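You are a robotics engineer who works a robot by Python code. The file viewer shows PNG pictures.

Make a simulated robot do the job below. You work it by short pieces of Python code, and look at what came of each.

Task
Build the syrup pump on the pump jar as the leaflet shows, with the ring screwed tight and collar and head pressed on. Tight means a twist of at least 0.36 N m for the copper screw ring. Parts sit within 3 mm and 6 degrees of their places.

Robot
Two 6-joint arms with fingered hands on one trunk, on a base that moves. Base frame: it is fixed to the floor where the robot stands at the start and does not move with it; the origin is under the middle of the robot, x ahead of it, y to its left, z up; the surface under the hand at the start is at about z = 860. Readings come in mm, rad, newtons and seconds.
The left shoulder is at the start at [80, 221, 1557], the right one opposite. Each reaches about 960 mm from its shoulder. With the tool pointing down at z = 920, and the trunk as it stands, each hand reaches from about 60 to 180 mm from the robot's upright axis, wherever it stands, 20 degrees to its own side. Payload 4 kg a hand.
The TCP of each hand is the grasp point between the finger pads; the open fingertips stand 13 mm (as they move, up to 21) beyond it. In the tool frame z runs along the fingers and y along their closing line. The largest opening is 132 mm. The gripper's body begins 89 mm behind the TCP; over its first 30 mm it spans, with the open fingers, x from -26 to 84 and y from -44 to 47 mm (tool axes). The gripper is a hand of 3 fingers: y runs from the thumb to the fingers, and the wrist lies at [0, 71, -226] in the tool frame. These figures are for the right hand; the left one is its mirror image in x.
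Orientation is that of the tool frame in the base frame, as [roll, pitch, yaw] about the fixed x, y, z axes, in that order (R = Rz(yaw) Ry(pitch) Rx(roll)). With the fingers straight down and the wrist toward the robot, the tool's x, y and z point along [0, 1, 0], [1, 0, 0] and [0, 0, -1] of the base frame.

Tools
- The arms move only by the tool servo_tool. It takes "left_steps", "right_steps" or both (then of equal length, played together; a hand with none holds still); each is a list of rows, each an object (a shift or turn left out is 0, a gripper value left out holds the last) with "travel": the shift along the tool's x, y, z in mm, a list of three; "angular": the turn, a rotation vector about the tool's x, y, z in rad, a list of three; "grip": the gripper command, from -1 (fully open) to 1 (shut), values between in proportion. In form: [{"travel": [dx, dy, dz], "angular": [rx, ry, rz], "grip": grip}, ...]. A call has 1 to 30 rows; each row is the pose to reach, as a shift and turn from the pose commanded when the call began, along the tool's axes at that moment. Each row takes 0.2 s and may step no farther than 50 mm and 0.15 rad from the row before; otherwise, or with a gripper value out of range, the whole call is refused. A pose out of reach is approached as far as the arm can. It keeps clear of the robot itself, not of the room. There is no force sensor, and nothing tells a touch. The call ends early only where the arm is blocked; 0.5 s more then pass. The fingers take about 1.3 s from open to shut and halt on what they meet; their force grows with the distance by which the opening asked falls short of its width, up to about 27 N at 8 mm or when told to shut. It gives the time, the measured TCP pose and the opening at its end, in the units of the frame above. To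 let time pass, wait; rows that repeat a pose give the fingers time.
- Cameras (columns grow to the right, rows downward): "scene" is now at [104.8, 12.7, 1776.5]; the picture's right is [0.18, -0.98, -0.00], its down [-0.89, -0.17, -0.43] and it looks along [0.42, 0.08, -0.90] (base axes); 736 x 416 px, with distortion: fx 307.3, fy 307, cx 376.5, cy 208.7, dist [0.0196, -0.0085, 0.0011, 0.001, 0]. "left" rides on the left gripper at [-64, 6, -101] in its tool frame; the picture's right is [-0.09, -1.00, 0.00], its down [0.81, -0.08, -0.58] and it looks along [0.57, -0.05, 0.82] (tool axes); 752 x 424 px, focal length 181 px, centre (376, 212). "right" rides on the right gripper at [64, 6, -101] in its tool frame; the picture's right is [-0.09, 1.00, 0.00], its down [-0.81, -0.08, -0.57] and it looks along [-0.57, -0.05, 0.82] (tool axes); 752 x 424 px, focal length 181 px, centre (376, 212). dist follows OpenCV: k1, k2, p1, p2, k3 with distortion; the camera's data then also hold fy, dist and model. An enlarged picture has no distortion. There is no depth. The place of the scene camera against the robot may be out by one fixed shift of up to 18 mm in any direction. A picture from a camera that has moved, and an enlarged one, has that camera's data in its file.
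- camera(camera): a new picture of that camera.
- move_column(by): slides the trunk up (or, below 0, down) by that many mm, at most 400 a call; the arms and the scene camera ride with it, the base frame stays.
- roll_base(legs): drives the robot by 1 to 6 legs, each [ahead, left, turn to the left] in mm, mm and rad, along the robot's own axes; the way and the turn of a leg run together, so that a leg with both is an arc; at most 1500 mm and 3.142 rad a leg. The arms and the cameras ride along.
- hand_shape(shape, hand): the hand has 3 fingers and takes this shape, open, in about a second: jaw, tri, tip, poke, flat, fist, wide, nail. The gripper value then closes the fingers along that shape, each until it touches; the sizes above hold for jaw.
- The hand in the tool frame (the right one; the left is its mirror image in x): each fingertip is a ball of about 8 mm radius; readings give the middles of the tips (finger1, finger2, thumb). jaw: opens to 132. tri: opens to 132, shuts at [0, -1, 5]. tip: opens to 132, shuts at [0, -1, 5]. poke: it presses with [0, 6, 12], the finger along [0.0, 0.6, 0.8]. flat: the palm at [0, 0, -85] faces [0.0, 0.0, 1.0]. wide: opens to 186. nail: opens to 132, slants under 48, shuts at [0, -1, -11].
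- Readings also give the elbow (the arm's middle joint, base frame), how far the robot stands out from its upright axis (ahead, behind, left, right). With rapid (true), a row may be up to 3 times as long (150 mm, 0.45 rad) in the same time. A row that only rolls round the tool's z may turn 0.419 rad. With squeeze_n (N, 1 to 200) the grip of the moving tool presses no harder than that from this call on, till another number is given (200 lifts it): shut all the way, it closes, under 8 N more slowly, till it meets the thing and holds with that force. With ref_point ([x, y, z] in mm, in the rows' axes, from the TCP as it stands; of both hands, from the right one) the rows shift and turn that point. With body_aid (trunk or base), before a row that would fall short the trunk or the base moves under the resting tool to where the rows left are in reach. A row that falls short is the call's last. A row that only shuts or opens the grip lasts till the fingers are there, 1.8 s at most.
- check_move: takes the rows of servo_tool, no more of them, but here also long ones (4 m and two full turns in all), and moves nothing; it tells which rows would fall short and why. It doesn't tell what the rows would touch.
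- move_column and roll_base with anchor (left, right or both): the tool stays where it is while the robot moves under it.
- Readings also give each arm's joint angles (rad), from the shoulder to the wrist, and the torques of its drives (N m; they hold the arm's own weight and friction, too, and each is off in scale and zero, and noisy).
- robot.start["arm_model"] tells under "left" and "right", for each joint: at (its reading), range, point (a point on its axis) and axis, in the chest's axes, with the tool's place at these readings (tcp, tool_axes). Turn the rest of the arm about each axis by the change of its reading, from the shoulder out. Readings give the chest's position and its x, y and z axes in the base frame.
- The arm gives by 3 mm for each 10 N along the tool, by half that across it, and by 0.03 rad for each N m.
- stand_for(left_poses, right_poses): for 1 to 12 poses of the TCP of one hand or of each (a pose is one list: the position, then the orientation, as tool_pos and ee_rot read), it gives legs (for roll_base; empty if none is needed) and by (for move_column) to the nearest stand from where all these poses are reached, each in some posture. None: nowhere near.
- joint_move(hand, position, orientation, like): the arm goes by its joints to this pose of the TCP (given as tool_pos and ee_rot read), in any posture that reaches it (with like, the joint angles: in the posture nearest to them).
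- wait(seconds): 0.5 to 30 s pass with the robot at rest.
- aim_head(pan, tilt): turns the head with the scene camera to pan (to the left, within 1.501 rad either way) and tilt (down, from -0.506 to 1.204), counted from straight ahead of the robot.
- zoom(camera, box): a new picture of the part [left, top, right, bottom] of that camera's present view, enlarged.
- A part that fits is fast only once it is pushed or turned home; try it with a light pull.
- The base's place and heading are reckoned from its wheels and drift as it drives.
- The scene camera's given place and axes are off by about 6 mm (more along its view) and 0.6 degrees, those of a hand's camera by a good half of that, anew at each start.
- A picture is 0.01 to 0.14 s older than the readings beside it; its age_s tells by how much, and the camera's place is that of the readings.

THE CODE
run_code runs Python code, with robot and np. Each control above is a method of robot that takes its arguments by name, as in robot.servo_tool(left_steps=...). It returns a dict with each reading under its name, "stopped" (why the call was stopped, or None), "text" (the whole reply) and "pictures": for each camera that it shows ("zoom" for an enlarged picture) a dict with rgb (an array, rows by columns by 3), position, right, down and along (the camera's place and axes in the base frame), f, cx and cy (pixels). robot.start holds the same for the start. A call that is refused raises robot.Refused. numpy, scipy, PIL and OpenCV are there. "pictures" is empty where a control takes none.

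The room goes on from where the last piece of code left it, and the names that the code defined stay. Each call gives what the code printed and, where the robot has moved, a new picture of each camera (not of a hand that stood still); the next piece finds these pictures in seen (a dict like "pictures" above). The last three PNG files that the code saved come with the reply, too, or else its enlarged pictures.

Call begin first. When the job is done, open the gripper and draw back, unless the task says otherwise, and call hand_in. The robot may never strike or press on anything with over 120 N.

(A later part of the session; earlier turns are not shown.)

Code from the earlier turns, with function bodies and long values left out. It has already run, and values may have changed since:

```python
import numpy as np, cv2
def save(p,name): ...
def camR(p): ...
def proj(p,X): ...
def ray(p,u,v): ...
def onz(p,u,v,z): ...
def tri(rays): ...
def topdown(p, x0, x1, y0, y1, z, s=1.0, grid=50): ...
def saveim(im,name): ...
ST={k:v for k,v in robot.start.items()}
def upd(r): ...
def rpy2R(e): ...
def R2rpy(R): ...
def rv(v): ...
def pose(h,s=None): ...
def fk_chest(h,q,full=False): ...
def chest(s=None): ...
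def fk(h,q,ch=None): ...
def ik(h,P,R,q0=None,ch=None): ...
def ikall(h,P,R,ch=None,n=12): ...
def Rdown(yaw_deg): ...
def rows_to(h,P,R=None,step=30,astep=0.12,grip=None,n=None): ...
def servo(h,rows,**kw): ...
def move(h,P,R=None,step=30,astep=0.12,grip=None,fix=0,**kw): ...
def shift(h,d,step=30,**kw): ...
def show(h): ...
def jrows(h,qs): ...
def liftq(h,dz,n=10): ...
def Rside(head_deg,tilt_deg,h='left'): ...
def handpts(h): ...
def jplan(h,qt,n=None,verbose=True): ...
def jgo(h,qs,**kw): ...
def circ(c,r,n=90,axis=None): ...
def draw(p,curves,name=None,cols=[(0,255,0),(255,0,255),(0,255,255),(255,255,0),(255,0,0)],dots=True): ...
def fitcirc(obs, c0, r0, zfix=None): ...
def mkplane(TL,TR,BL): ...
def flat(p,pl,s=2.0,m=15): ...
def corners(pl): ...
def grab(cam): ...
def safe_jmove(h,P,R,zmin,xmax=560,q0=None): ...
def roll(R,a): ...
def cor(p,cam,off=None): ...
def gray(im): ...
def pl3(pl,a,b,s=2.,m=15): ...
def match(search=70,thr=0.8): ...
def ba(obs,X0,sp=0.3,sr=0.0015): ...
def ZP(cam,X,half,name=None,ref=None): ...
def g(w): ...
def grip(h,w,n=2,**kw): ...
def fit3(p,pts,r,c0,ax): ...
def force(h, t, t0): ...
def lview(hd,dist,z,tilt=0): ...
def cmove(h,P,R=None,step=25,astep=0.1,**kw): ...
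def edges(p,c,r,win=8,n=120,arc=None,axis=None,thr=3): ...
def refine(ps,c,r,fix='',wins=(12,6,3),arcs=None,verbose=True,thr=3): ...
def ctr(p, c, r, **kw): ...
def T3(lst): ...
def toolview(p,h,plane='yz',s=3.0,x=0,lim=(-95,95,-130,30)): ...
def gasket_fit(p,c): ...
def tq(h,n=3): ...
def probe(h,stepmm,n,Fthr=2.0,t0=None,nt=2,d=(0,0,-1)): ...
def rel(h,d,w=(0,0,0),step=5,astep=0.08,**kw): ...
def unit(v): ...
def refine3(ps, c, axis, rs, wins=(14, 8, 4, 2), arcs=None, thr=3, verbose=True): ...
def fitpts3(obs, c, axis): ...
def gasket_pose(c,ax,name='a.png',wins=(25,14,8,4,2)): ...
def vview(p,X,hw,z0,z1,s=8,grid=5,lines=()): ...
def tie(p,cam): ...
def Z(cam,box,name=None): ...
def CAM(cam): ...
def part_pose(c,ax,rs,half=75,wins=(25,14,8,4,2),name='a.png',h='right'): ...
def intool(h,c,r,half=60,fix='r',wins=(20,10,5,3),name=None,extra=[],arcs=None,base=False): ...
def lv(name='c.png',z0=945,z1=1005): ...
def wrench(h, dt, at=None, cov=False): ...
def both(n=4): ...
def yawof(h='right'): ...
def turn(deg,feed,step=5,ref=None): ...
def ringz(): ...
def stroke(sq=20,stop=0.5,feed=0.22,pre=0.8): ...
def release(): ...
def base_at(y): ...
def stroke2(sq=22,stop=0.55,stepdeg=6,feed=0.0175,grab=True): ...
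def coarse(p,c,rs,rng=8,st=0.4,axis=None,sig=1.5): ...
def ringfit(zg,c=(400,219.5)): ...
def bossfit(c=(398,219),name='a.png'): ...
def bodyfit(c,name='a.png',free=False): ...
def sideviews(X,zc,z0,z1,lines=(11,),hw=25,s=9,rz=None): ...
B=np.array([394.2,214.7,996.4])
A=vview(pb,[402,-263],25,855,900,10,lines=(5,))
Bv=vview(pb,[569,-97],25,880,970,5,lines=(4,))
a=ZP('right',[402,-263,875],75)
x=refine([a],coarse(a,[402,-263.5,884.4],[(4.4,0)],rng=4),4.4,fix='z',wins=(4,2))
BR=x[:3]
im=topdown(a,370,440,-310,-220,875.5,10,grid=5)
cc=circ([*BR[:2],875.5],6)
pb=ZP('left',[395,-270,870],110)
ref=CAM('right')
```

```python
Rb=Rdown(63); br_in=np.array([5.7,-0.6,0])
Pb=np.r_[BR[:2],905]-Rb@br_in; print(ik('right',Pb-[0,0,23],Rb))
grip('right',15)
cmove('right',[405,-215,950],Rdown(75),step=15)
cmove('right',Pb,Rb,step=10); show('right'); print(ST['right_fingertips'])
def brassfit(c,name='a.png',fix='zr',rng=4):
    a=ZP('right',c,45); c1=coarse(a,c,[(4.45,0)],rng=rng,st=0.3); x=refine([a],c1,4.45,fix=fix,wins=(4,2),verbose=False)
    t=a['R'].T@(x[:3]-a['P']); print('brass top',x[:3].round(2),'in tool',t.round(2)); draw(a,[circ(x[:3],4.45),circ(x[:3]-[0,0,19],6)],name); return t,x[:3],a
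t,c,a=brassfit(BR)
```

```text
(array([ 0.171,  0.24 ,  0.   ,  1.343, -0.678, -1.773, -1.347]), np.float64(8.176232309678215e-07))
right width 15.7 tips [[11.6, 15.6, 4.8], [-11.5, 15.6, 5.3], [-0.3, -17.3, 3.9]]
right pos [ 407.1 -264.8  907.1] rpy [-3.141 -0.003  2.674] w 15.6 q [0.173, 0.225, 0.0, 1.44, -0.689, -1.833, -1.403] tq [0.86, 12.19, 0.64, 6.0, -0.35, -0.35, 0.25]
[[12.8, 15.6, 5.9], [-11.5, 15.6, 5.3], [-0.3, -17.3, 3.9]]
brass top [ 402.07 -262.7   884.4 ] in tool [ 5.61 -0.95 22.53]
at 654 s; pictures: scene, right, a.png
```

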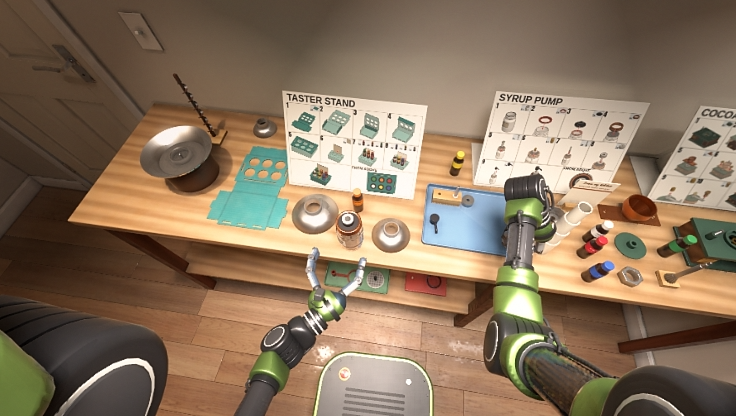

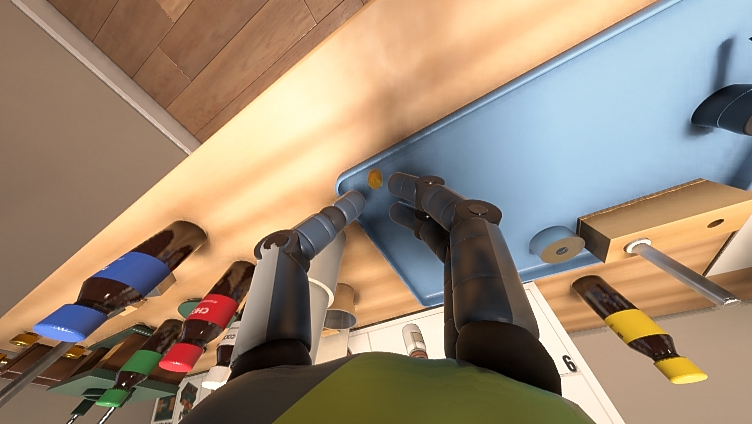

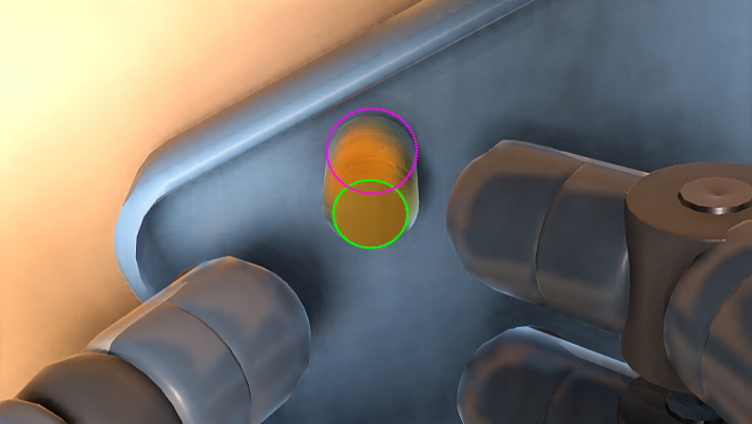

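```python
rel('right',[0,-0.2,12],step=4); t,c,a=brassfit(c,'b.png')
rel('right',[np.clip(t[0]-5.7,-1.5,1.5),np.clip(t[1]+0.7,-1.5,1.5),0])
t0=tq('right',3)
rel('right',[0,0,t[2]+1.8],step=3); print(force('right',tq('right',3),t0)); show('right')
t,c,a=brassfit(c,'a.png')
pb=ZP('left',[402,-263,880],90); saveim(vview(pb,c,30,855,905,10,lines=(6,)),'c.png')
```

```text
brass top [ 402.07 -262.49  884.4 ] in tool [ 6.61 -1.41  9.99]
[0.072 0.087 0.764]
right pos [ 407.1 -265.3  883.2] rpy [-3.141 -0.003  2.674] w 15.6 q [0.176, 0.232, 0.0, 1.36, -0.679, -1.773, -1.358] tq [0.79, 11.9, 0.72, 6.1, -0.18, -0.51, 0.25]
brass top [ 401.49 -262.66  884.4 ] in tool [ 6.65 -0.19 -1.17]
at 659 s; pictures: scene, right, b.png, a.png, c.png
```

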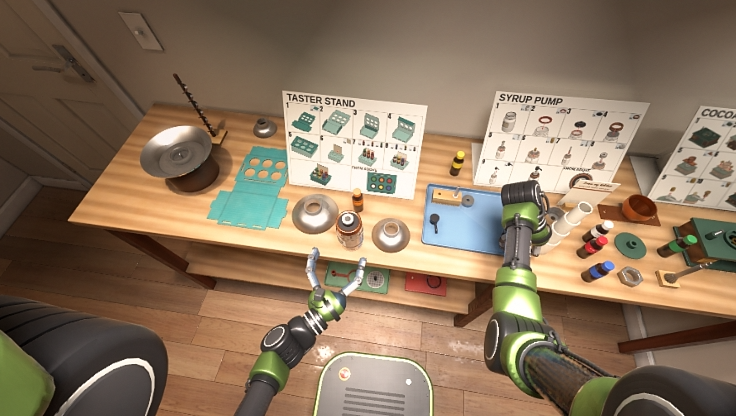

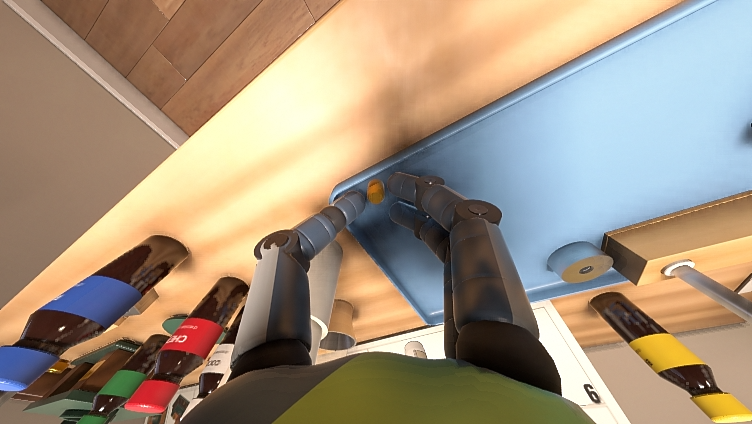

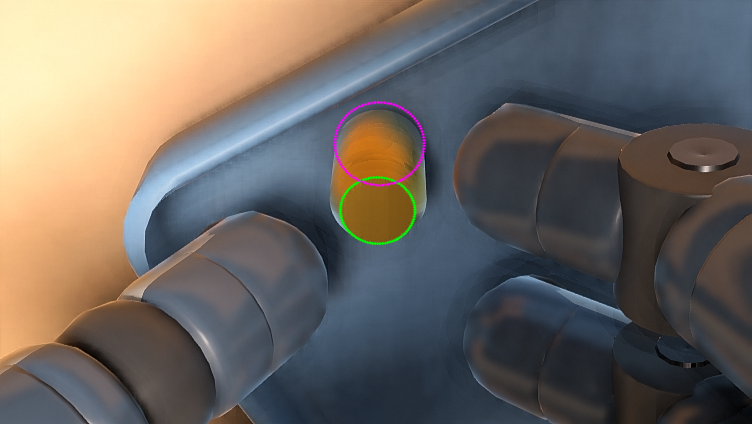

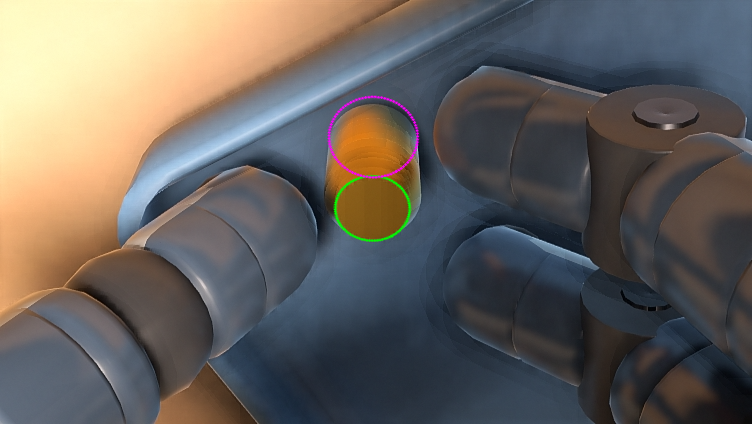

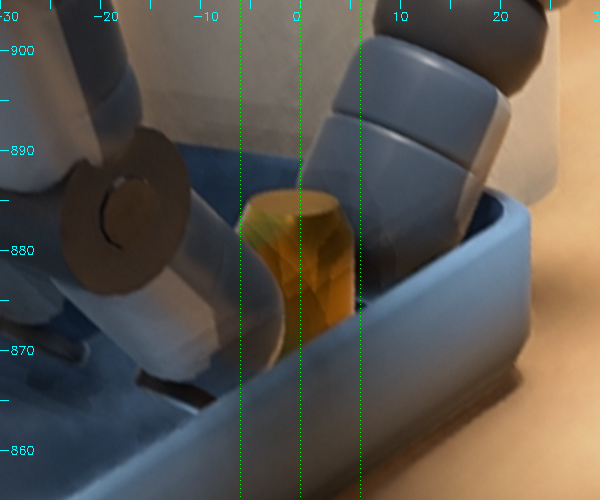

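```python
rel('right',[0.8,0.2,0.6])
t,c,a=brassfit(c,'b.png')
grip('right',0,n=3,squeeze_n=3)
t,c,a=brassfit(c,'a.png')
pb=ZP('left',[402,-263,880],90); saveim(vview(pb,c,30,855,905,10,lines=(6,)),'c.png')
```

```text
brass top [ 401.6  -262.55  884.4 ] in tool [ 6.15 -0.14 -2.5 ]
right width 1.5 tips [[11.5, 10.5, 6.3], [-11.4, 5.6, 4.7], [0.2, -11.4, 3.6]]
brass top [ 402.01 -261.83  884.4 ] in tool [ 5.84  0.71 -2.4 ]
at 661 s; pictures: scene, right, b.png, a.png, c.png
```

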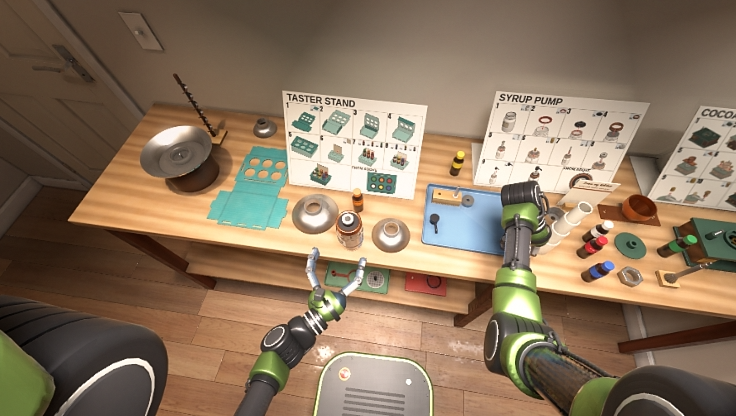

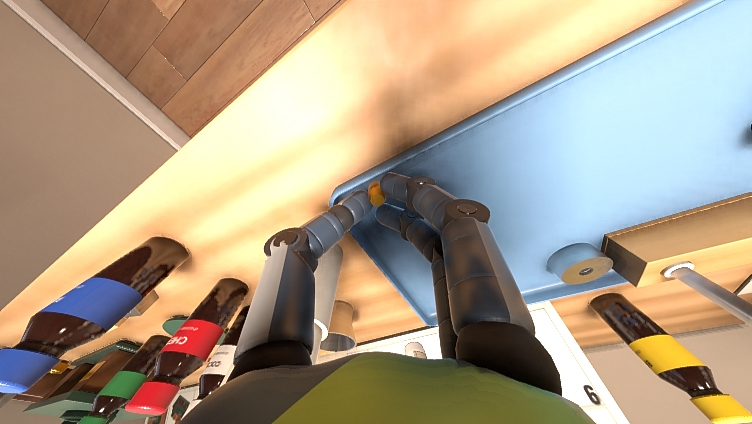

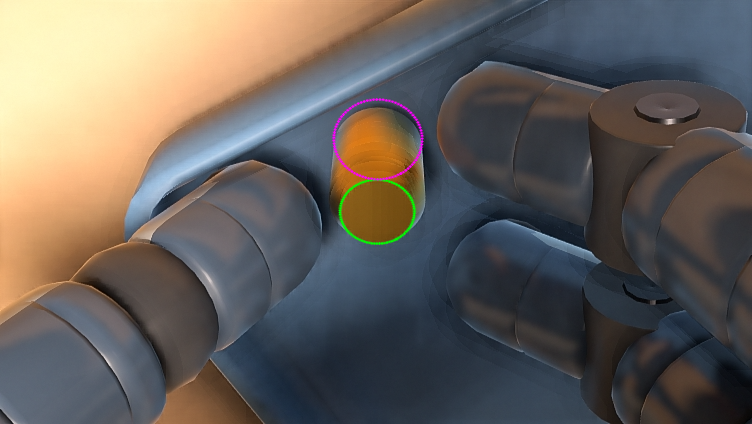

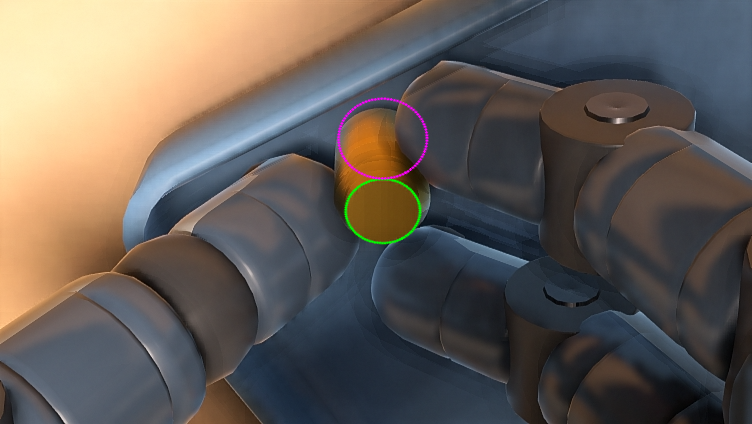

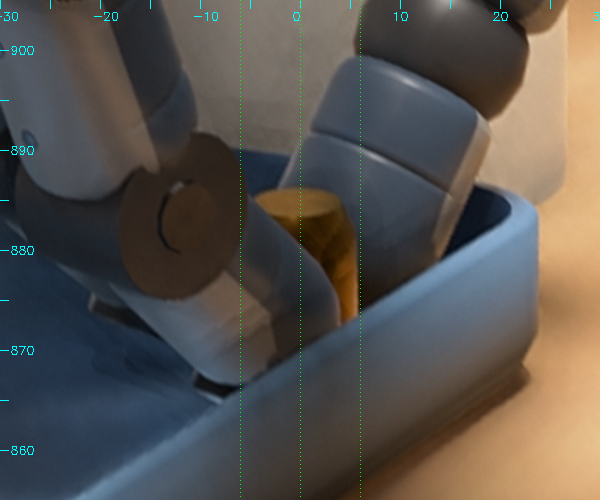

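```python
shift('right',[0,0,4],step=1.5); t,c,a=brassfit(c+[0,0,4],'b.png')
shift('right',[35,50,0],step=6); print(ST['right_fingertips'])
upd(robot.wait(seconds=3))
P,R=pose('right'); t,c,a=brassfit(P+R@t,'a.png'); print(ST['right_fingertips'])
pb=ZP('left',c,90); saveim(vview(pb,c,30,855,905,10,lines=(6,)),'c.png')
```

```text
brass top [ 401.29 -260.33  888.4 ] in tool [ 6.45  0.76 -3.36]
[[11.5, 10.5, 6.3], [-11.4, 5.6, 4.7], [0.2, -11.4, 3.6]]
brass top [ 435.98 -211.94  889.98] in tool [ 6.58  0.77 -3.55]
[[11.5, 10.5, 6.3], [-11.4, 5.6, 4.7], [0.2, -11.4, 3.6]]
at 667 s; pictures: scene, right, b.png, a.png, c.png
```

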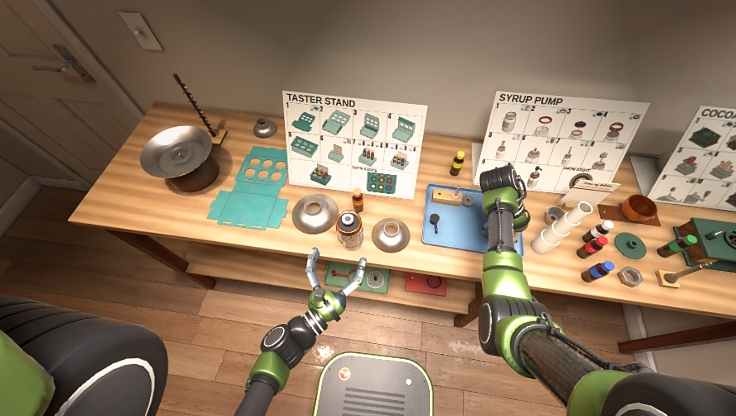

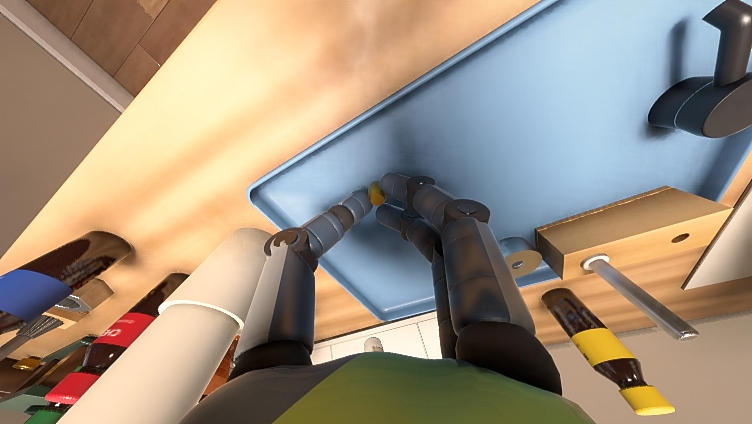

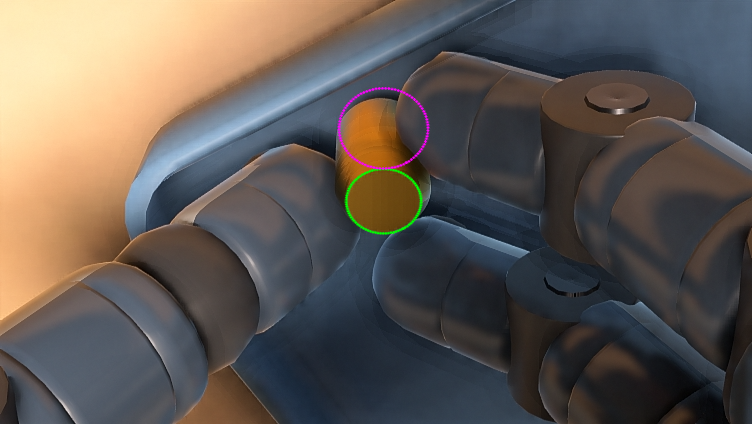

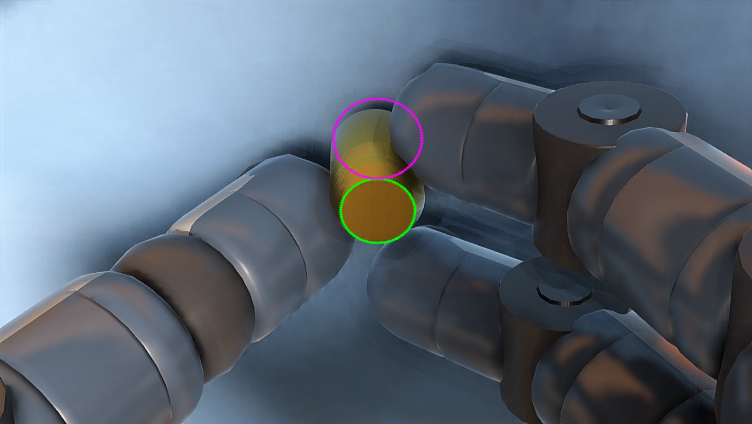

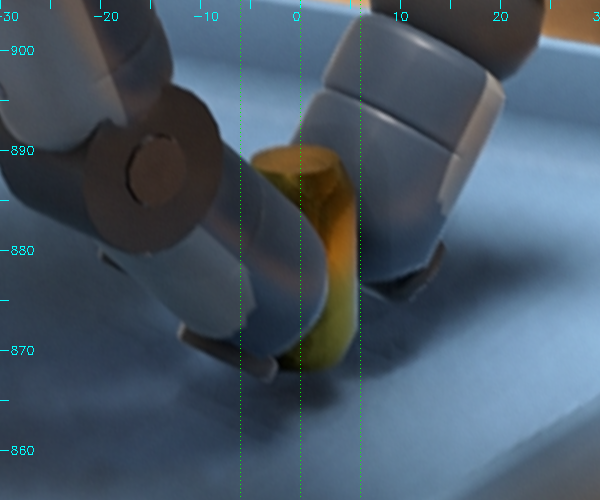

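```python
br_in=np.array([5.9,0.75,-2.5])
cmove('right',[445,-190,950],Rdown(80),step=12,astep=0.06)
cmove('right',[440,-80,1045],Rdown(125),step=18,astep=0.08)
Rj=Rdown(165); Pj=np.r_[B[:2],999.4+22+9]-Rj@br_in
cmove('right',Pj+[0,0,15],Rj,step=20,astep=0.08); cmove('right',Pj,Rj,step=6); show('right'); print(ST['right_fingertips'])
P,R=pose('right'); t,c,a=brassfit(P+R@br_in,'b.png')
a=ZP('right',[*B[:2],1008],55); c1=coarse(a,[*B[:2],999.4],[(15.3,0),(9.3,0),(28.8,-17)],rng=4,st=0.3); print('bore',c1)
draw(a,[circ(c1,15.3),circ(c1,9.3),circ(c,4.45),circ(c-[0,0,19],6)],'a.png')
sideviews(B,1015,985,1040,lines=(6,9));
```

```text
right pos [ 396.   219.  1028.4] rpy [-3.141  0.001 -1.834] w 0.7 q [-0.799, 0.36, 0.0, 1.606, -0.597, -1.576, -2.201] tq [1.13, 13.74, 0.36, 6.32, -0.05, 0.19, 0.32]
[[11.4, 10.7, 6.8], [-11.4, 5.6, 4.7], [-0.1, -11.3, 4.4]]
brass top [ 393.88  212.71 1030.89] in tool [ 6.08  1.32 -2.13]
bore [395.  214.6 999.4]
at 677 s; pictures: scene, right, b.png, a.png, c.png
```

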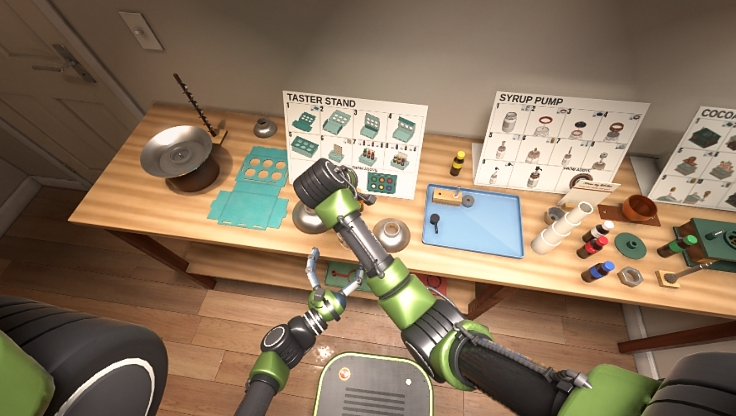

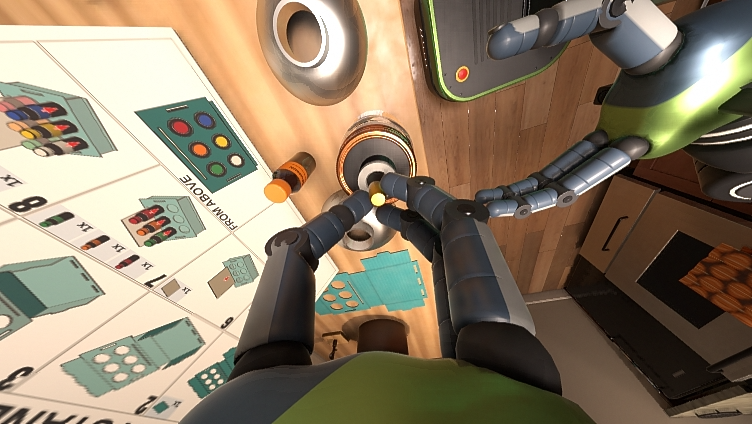

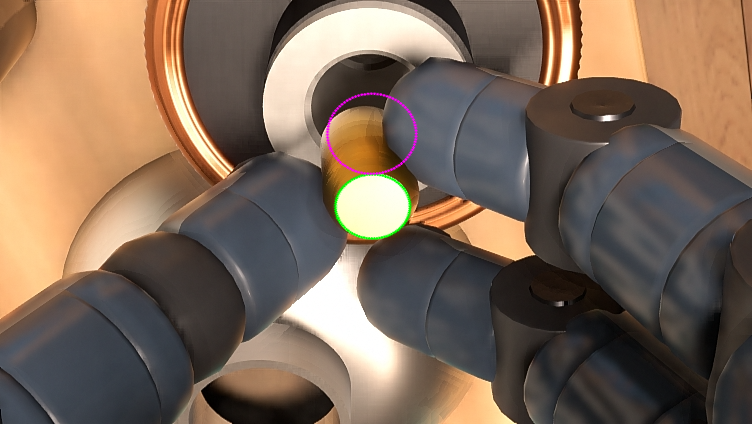

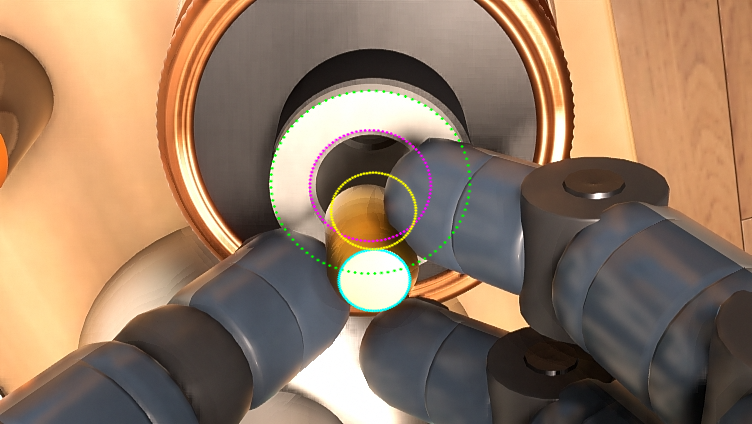

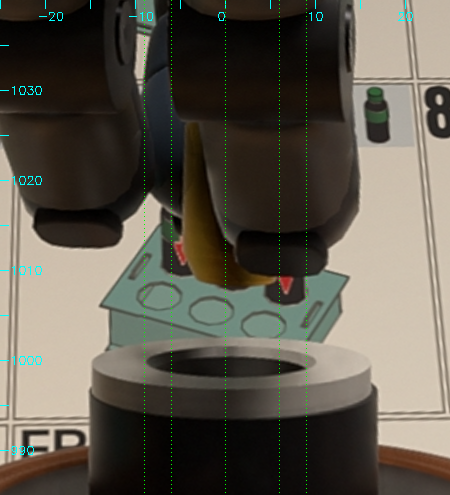

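```python
shift('right',[0.5,0.6,-7],step=2.5)
print(probe('right',1.0,8,1.3))
pb=sideviews(B,1010,985,1030,lines=(6,9))
P,R=pose('right'); t,c,a=brassfit(P+R@br_in,'b.png')
a=ZP('right',[*B[:2],1005],55); c1=coarse(a,[*B[:2],999.4],[(15.3,0),(28.8,-17)],rng=4,st=0.3); print('bore',c1)
draw(a,[circ(c1,15.3),circ(c1,9.3),circ(c,4.45),circ(c-[0,0,19],6)],'a.png');
```

```text
1.0 [397.2, 219.8, 1021.4] [-0.3 -0.1  0.4]
  2.0 [396.5, 219.7, 1019.2] [-0.5 -0.1  0.9]
  3.0 [397.9, 219.5, 1018.6] [-0.3 -0.1  1. ]
  4.0 [397.5, 220.1, 1018.1] [ 0.1 -0.1 -0.2]
  5.0 [397.2, 219.6, 1016.6] [0.  0.2 1.7]
(5.0, array([0.005, 0.201, 1.696]))
brass top [ 394.03  213.01 1019.09] in tool [ 6.53  1.87 -2.84]
bore [394.7 213.7 999.4]
at 684 s; pictures: scene, right, c.png, b.png, a.png
```

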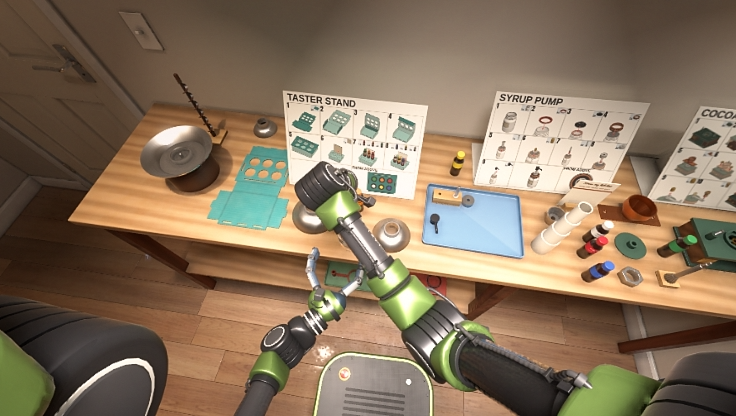

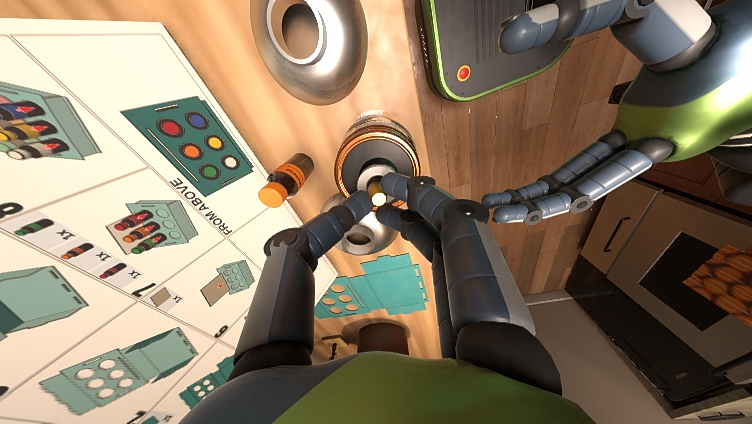

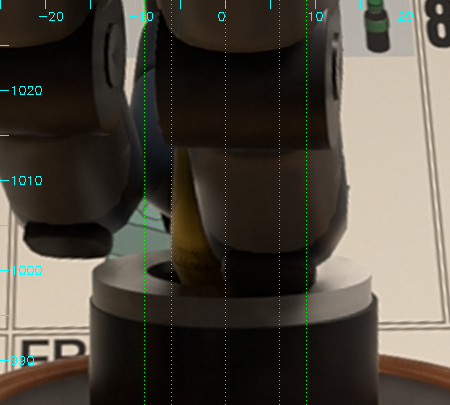

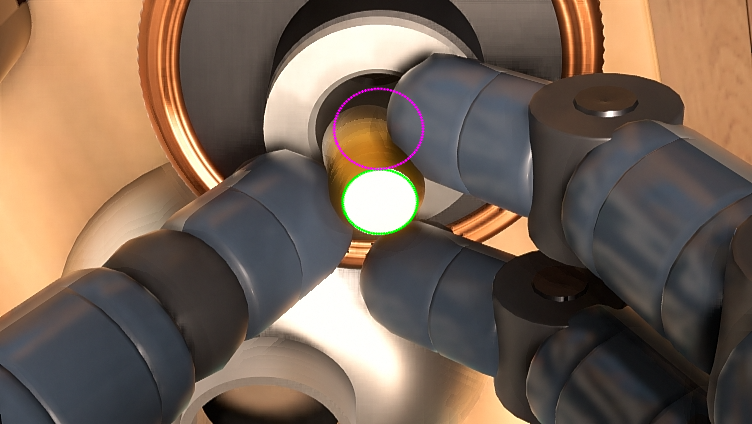

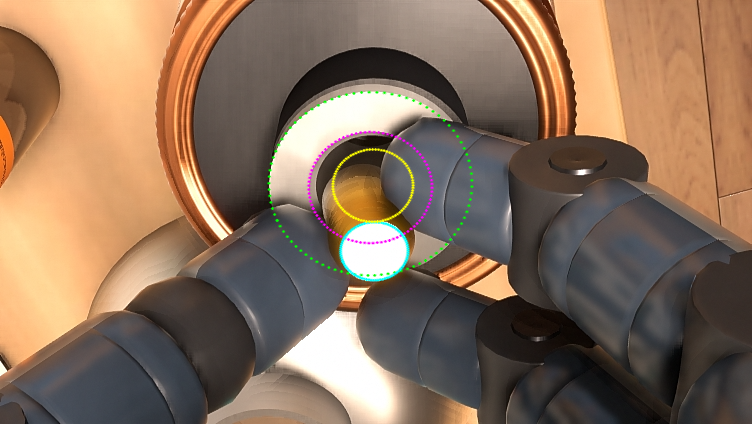

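```python
shift('right',[-0.2,-0.6,0.5],step=2)
servo('right',[{'grip':g(w)} for w in (5,8,11,14,18,22,26,26)]); print(ST['right_gripper_width'])
shift('right',[0,0,20],step=5)
sideviews(B,1005,985,1030,lines=(6,9))
# put the camera straight over the bore
grip('right',70)
P,R=pose('right'); cam_off=R@np.array([64,4.5,-103]); cmove('right',np.r_[B[:2],1040]-np.r_[cam_off[:2],0],step=12); show('right')
a=ZP('right',[*B[:2],990],35,'a.png'); print(a['position'])
```

```text
26.6
right width 69.4 tips [[12.9, 42.2, 4.6], [-11.5, 42.0, 5.0], [0.0, -44.4, 4.0]]
right pos [ 413.   273.2 1040.8] rpy [-3.138 -0.011 -1.835] w 69.4 q [-0.848, 0.51, 0.0, 1.408, -0.621, -1.567, -2.143] tq [0.42, 18.14, 0.72, 6.32, -0.11, 0.04, 0.31]
[ 390.434  210.642 1144.021]
at 692 s; pictures: scene, right, c.png, a.png
```

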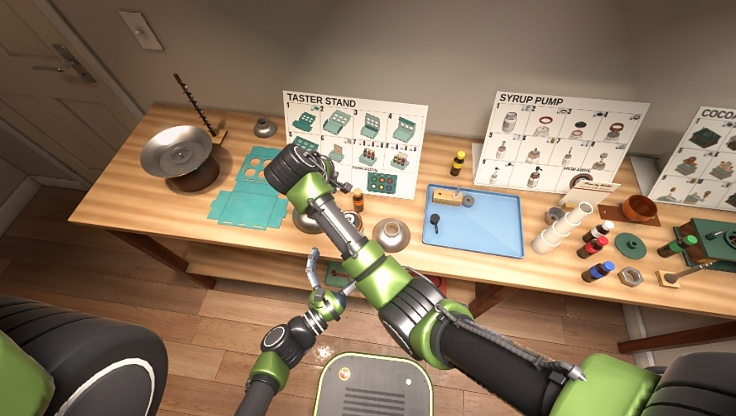

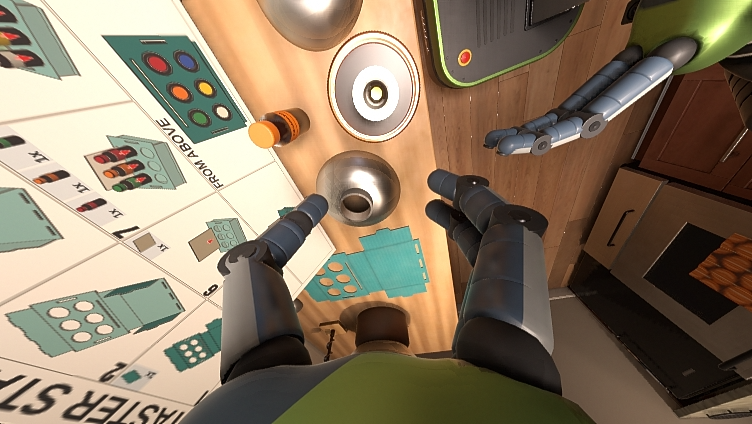

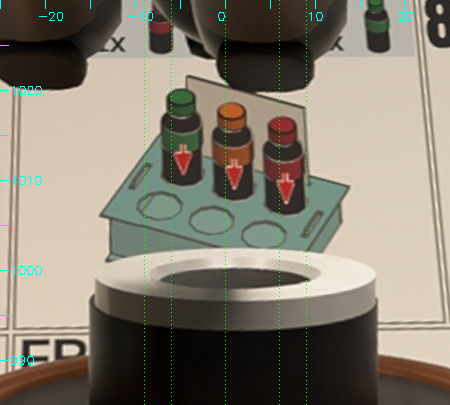

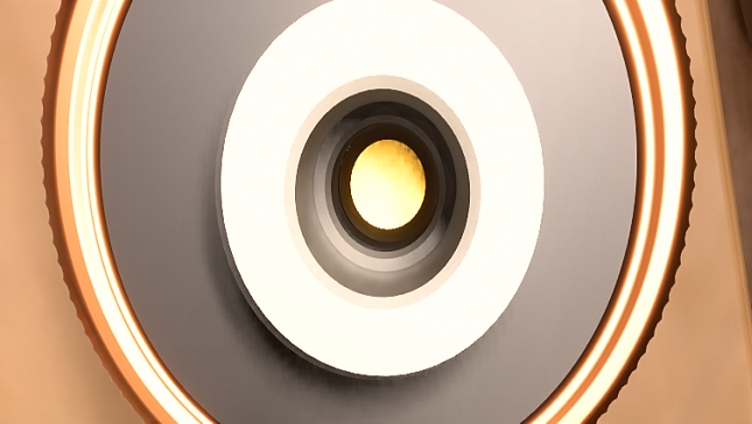

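```python
x=refine([a],[*B[:2],999.4],9.3,fix='zr',wins=(25,12,5,2)); B[:2]=x[:2]
x=refine([a],[*x[:2],963],4.45,fix='r',wins=(15,8,4,2))
grip('right',15)
cmove('right',[430,100,1050],Rdown(155),step=25)
cmove('right',[520,-80,1020],Rdown(125),step=25)
ST_=np.array([568.8,-96.8,947.0]); Rp=Rdown(125); pl_in=np.array([5.7,0,0])
cmove('right',np.r_[ST_[:2],970]-Rp@pl_in,Rp,step=12); show('right'); print(ST['right_fingertips'])
def stemfit(c,name='a.png',fix='zr',rng=4,r=3.9):
    a=ZP('right',c,45); c1=coarse(a,c,[(r,0)],rng=rng,st=0.3); x=refine([a],c1,r,fix=fix,wins=(4,2),verbose=False)
    t=a['R'].T@(x[:3]-a['P']); print('stem top',x[:3].round(2),'r',x[3].round(2),'in tool',t.round(2)); draw(a,[circ(x[:3],x[3]),circ(x[:3]-[0,0,1],4.9),circ(x[:3]-[0,0,49],8)],name); return t,x[:3],a
t,c,a=stemfit(ST_,fix='z')
pb=ZP('left',[569,-97,925],130); saveim(vview(pb,c,25,885,975,7,lines=(5,)),'c.png')
```

```text
c [393.84 213.16 999.4 ] r 9.3 n [51] med 0.06
  c [392.53 213.32 964.61] r 4.45 n [120] med 0.001
right width 14.7 tips [[12.0, 16.0, 5.3], [-12.4, 16.3, 5.1], [-0.3, -15.3, 3.4]]
right pos [572.1 -91.6 971.3] rpy [ 3.139  0.001 -2.528] w 14.7 q [-0.155, 0.497, 0.0, 1.223, -0.623, -1.401, -2.019] tq [0.26, 17.16, 0.31, 6.59, -0.23, -0.04, 0.23]
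[[12.0, 16.0, 5.3], [-12.4, 16.3, 5.1], [-0.3, -15.3, 3.4]]
stem top [567.21 -97.69 947.  ] r 3.85 in tool [ 7.33 -1.68 24.47]
at 701 s; pictures: scene, right, a.png, c.png
```

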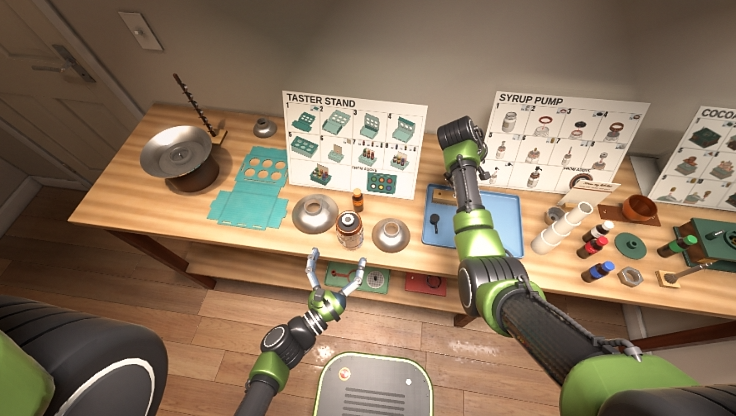

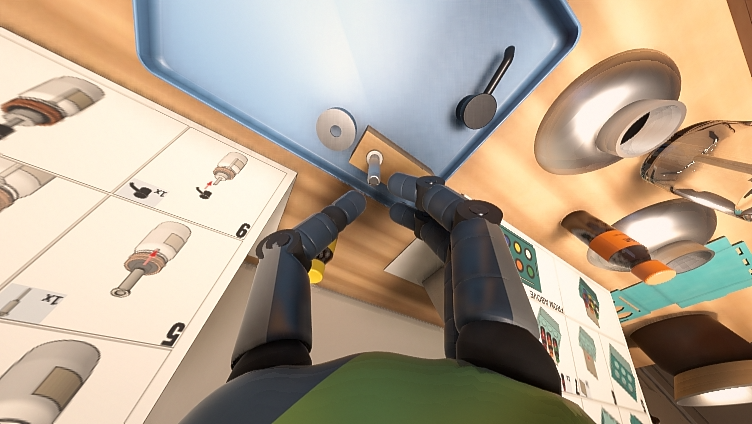

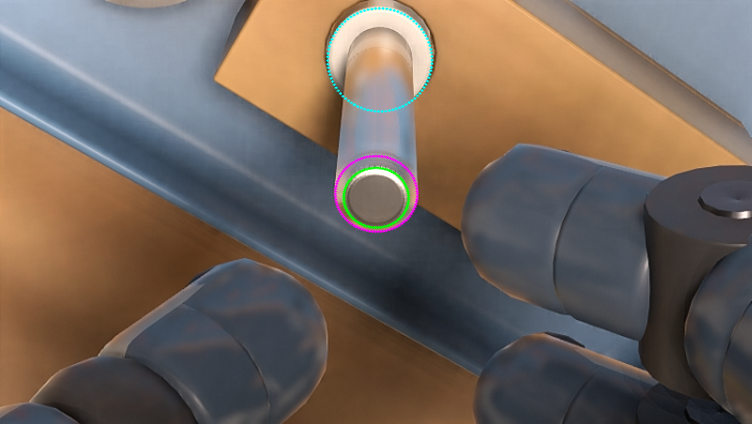

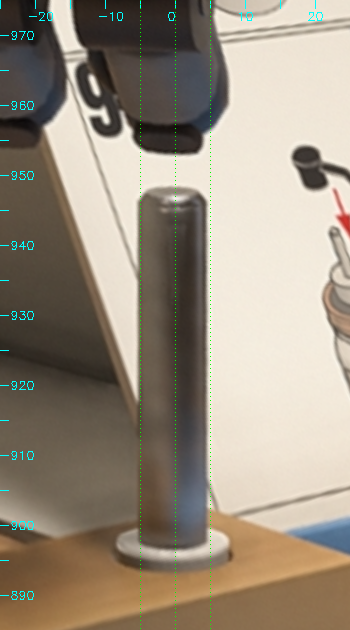

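```python
rel('right',[1.5,-2.0,0]); rel('right',[0,0,18],step=4)
t,c,a=stemfit(c,'b.png',r=3.4)
rel('right',[np.clip(t[0]-5.7,-1.5,1.5),np.clip(t[1]-0.3,-1.5,1.5),0]); rel('right',[0,0,t[2]+6],step=4)
t,c,a=stemfit(c,'b.png',r=3.4); show('right')
```

```text
stem top [568.55 -97.6  947.  ] r 3.4 in tool [4.72 1.25 6.42]
stem top [568.13 -96.78 947.  ] r 3.4 in tool [ 6.66  0.61 -5.46]
right pos [573.9 -92.6 941.9] rpy [ 3.141  0.001 -2.528] w 14.7 q [-0.152, 0.503, 0.0, 1.127, -0.634, -1.325, -1.969] tq [1.38, 16.63, 0.41, 6.41, -0.11, -0.02, 0.35]
at 705 s; pictures: scene, right, b.png
```

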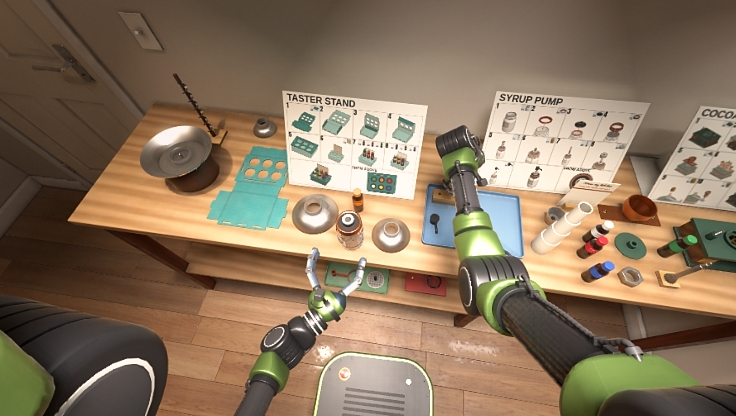

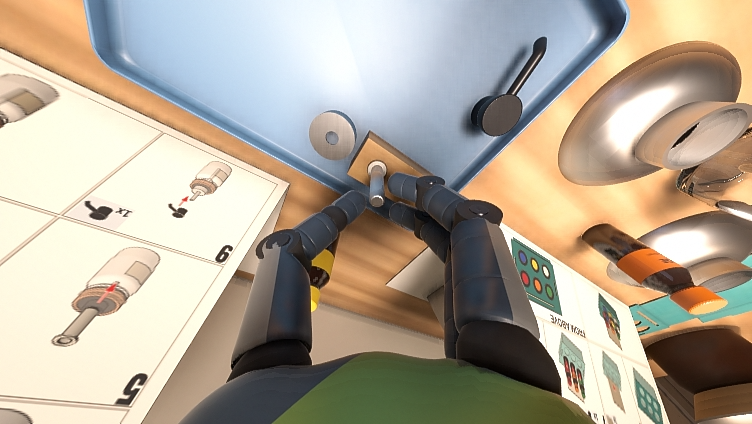

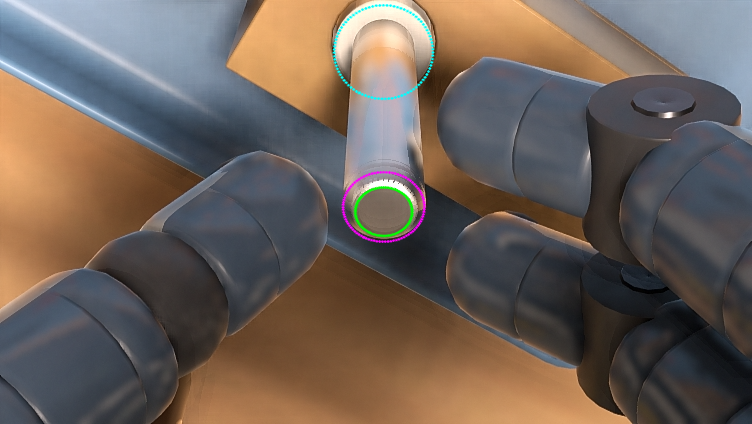

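```python
rel('right',[0.9,0,0])
grip('right',0,n=3,squeeze_n=4)
t,c,a=stemfit(c,'b.png',r=3.4)
shift('right',[0,0,8],step=2); print(ST['right_fingertips'])
t,c,a=stemfit(c+[0,0,8],'a.png',r=3.4)
pb=ZP('left',[569,-97,925],130); saveim(vview(pb,c,25,885,975,7,lines=(5,)),'c.png')
```

```text
right width 0.0 tips [[11.9, 11.7, 6.0], [-11.9, 5.9, 4.7], [-0.1, -6.9, 4.0]]
stem top [566.66 -94.81 947.  ] r 3.4 in tool [ 5.52  3.19 -5.81]
[[11.9, 11.7, 6.0], [-12.0, 4.9, 3.5], [-0.1, -6.9, 4.0]]
stem top [565.89 -94.93 955.  ] r 3.4 in tool [ 6.4   3.29 -7.42]
at 708 s; pictures: scene, right, b.png, a.png, c.png
```

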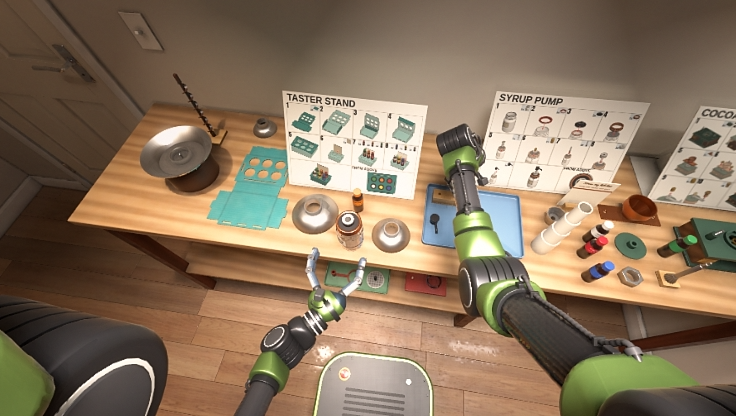

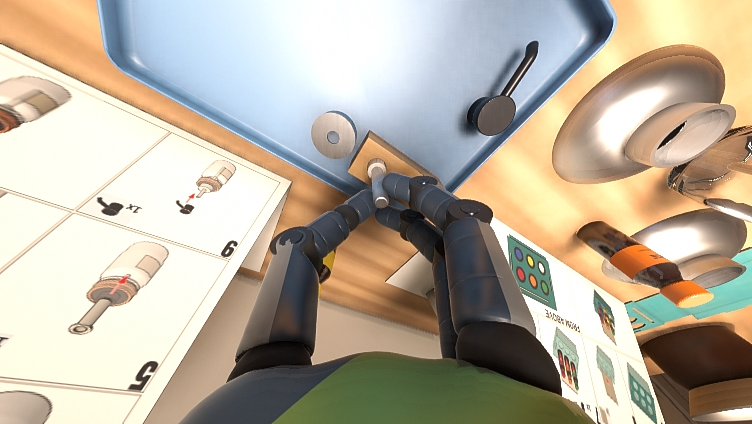

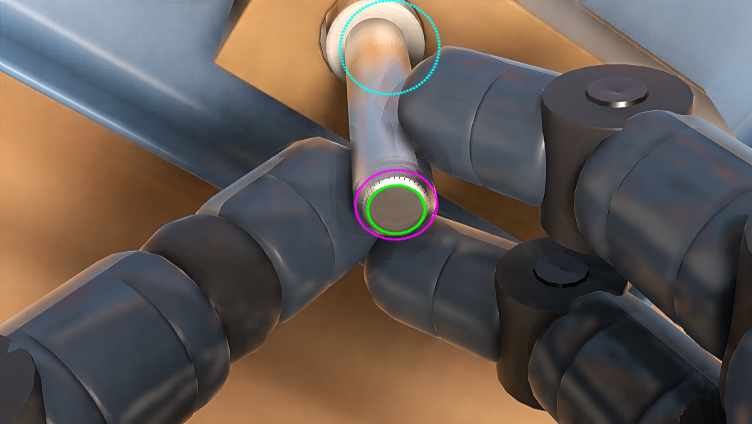

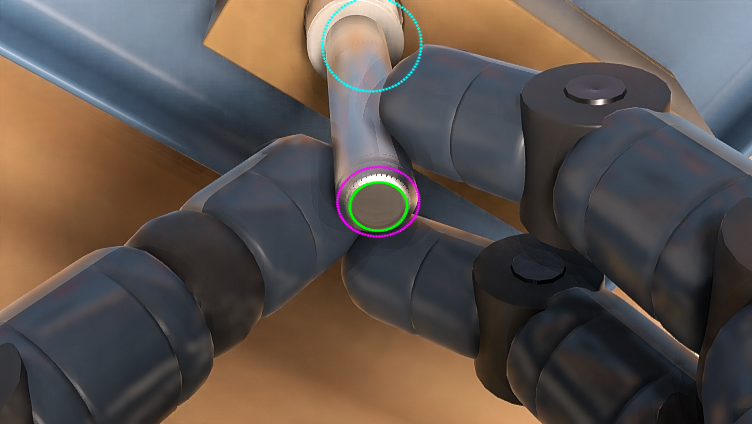

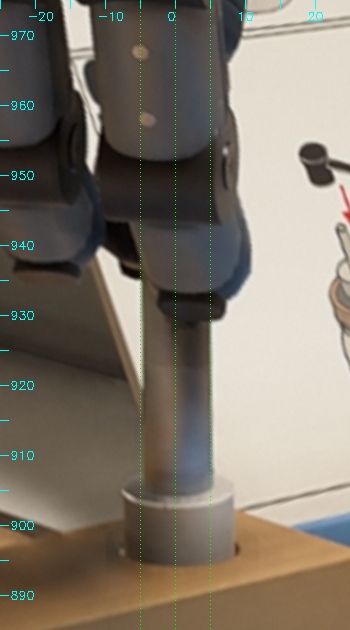

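```python
rel('right',[0,0,0],[-0.06,0,0],astep=0.02,ref_point=[6,0.5,48])
t0=tq('right',3)
shift('right',[0,0,12],step=3); print(force('right',tq('right',2),t0))
shift('right',[0,0,25],step=3); print(force('right',tq('right',2),t0),ST['right_fingertips']); show('right')
P,R=pose('right'); t,c,a=stemfit(P+R@np.array([5.8,3.2,-6.3]),'a.png',r=3.4)
pb=ZP('left',[569,-97,945],150); saveim(vview(pb,c,25,880,1010,7,lines=(5,8)),'c.png')
a=ZP('right',c-[0,0,40],50); saveim(vview(a,c,20,890,1000,7,lines=(5,8)),'b.png')
```

```text
[ 0.418 -0.28  -1.192]
[ 0.299 -0.199 -0.67 ] [[11.9, 11.7, 6.0], [-12.0, 4.9, 3.5], [-0.5, -8.2, 4.3]]
right pos [574.2 -96.1 986. ] rpy [ 3.08   0.    -2.529] w 0.0 q [-0.126, 0.524, 0.0, 1.229, -0.559, -1.442, -2.072] tq [0.64, 17.81, 0.38, 6.23, -0.11, -0.08, 0.25]
stem top [568.24 -98.13 992.49] r 3.4 in tool [ 6.29  2.79 -6.94]
at 715 s; pictures: scene, right, a.png, c.png, b.png
```

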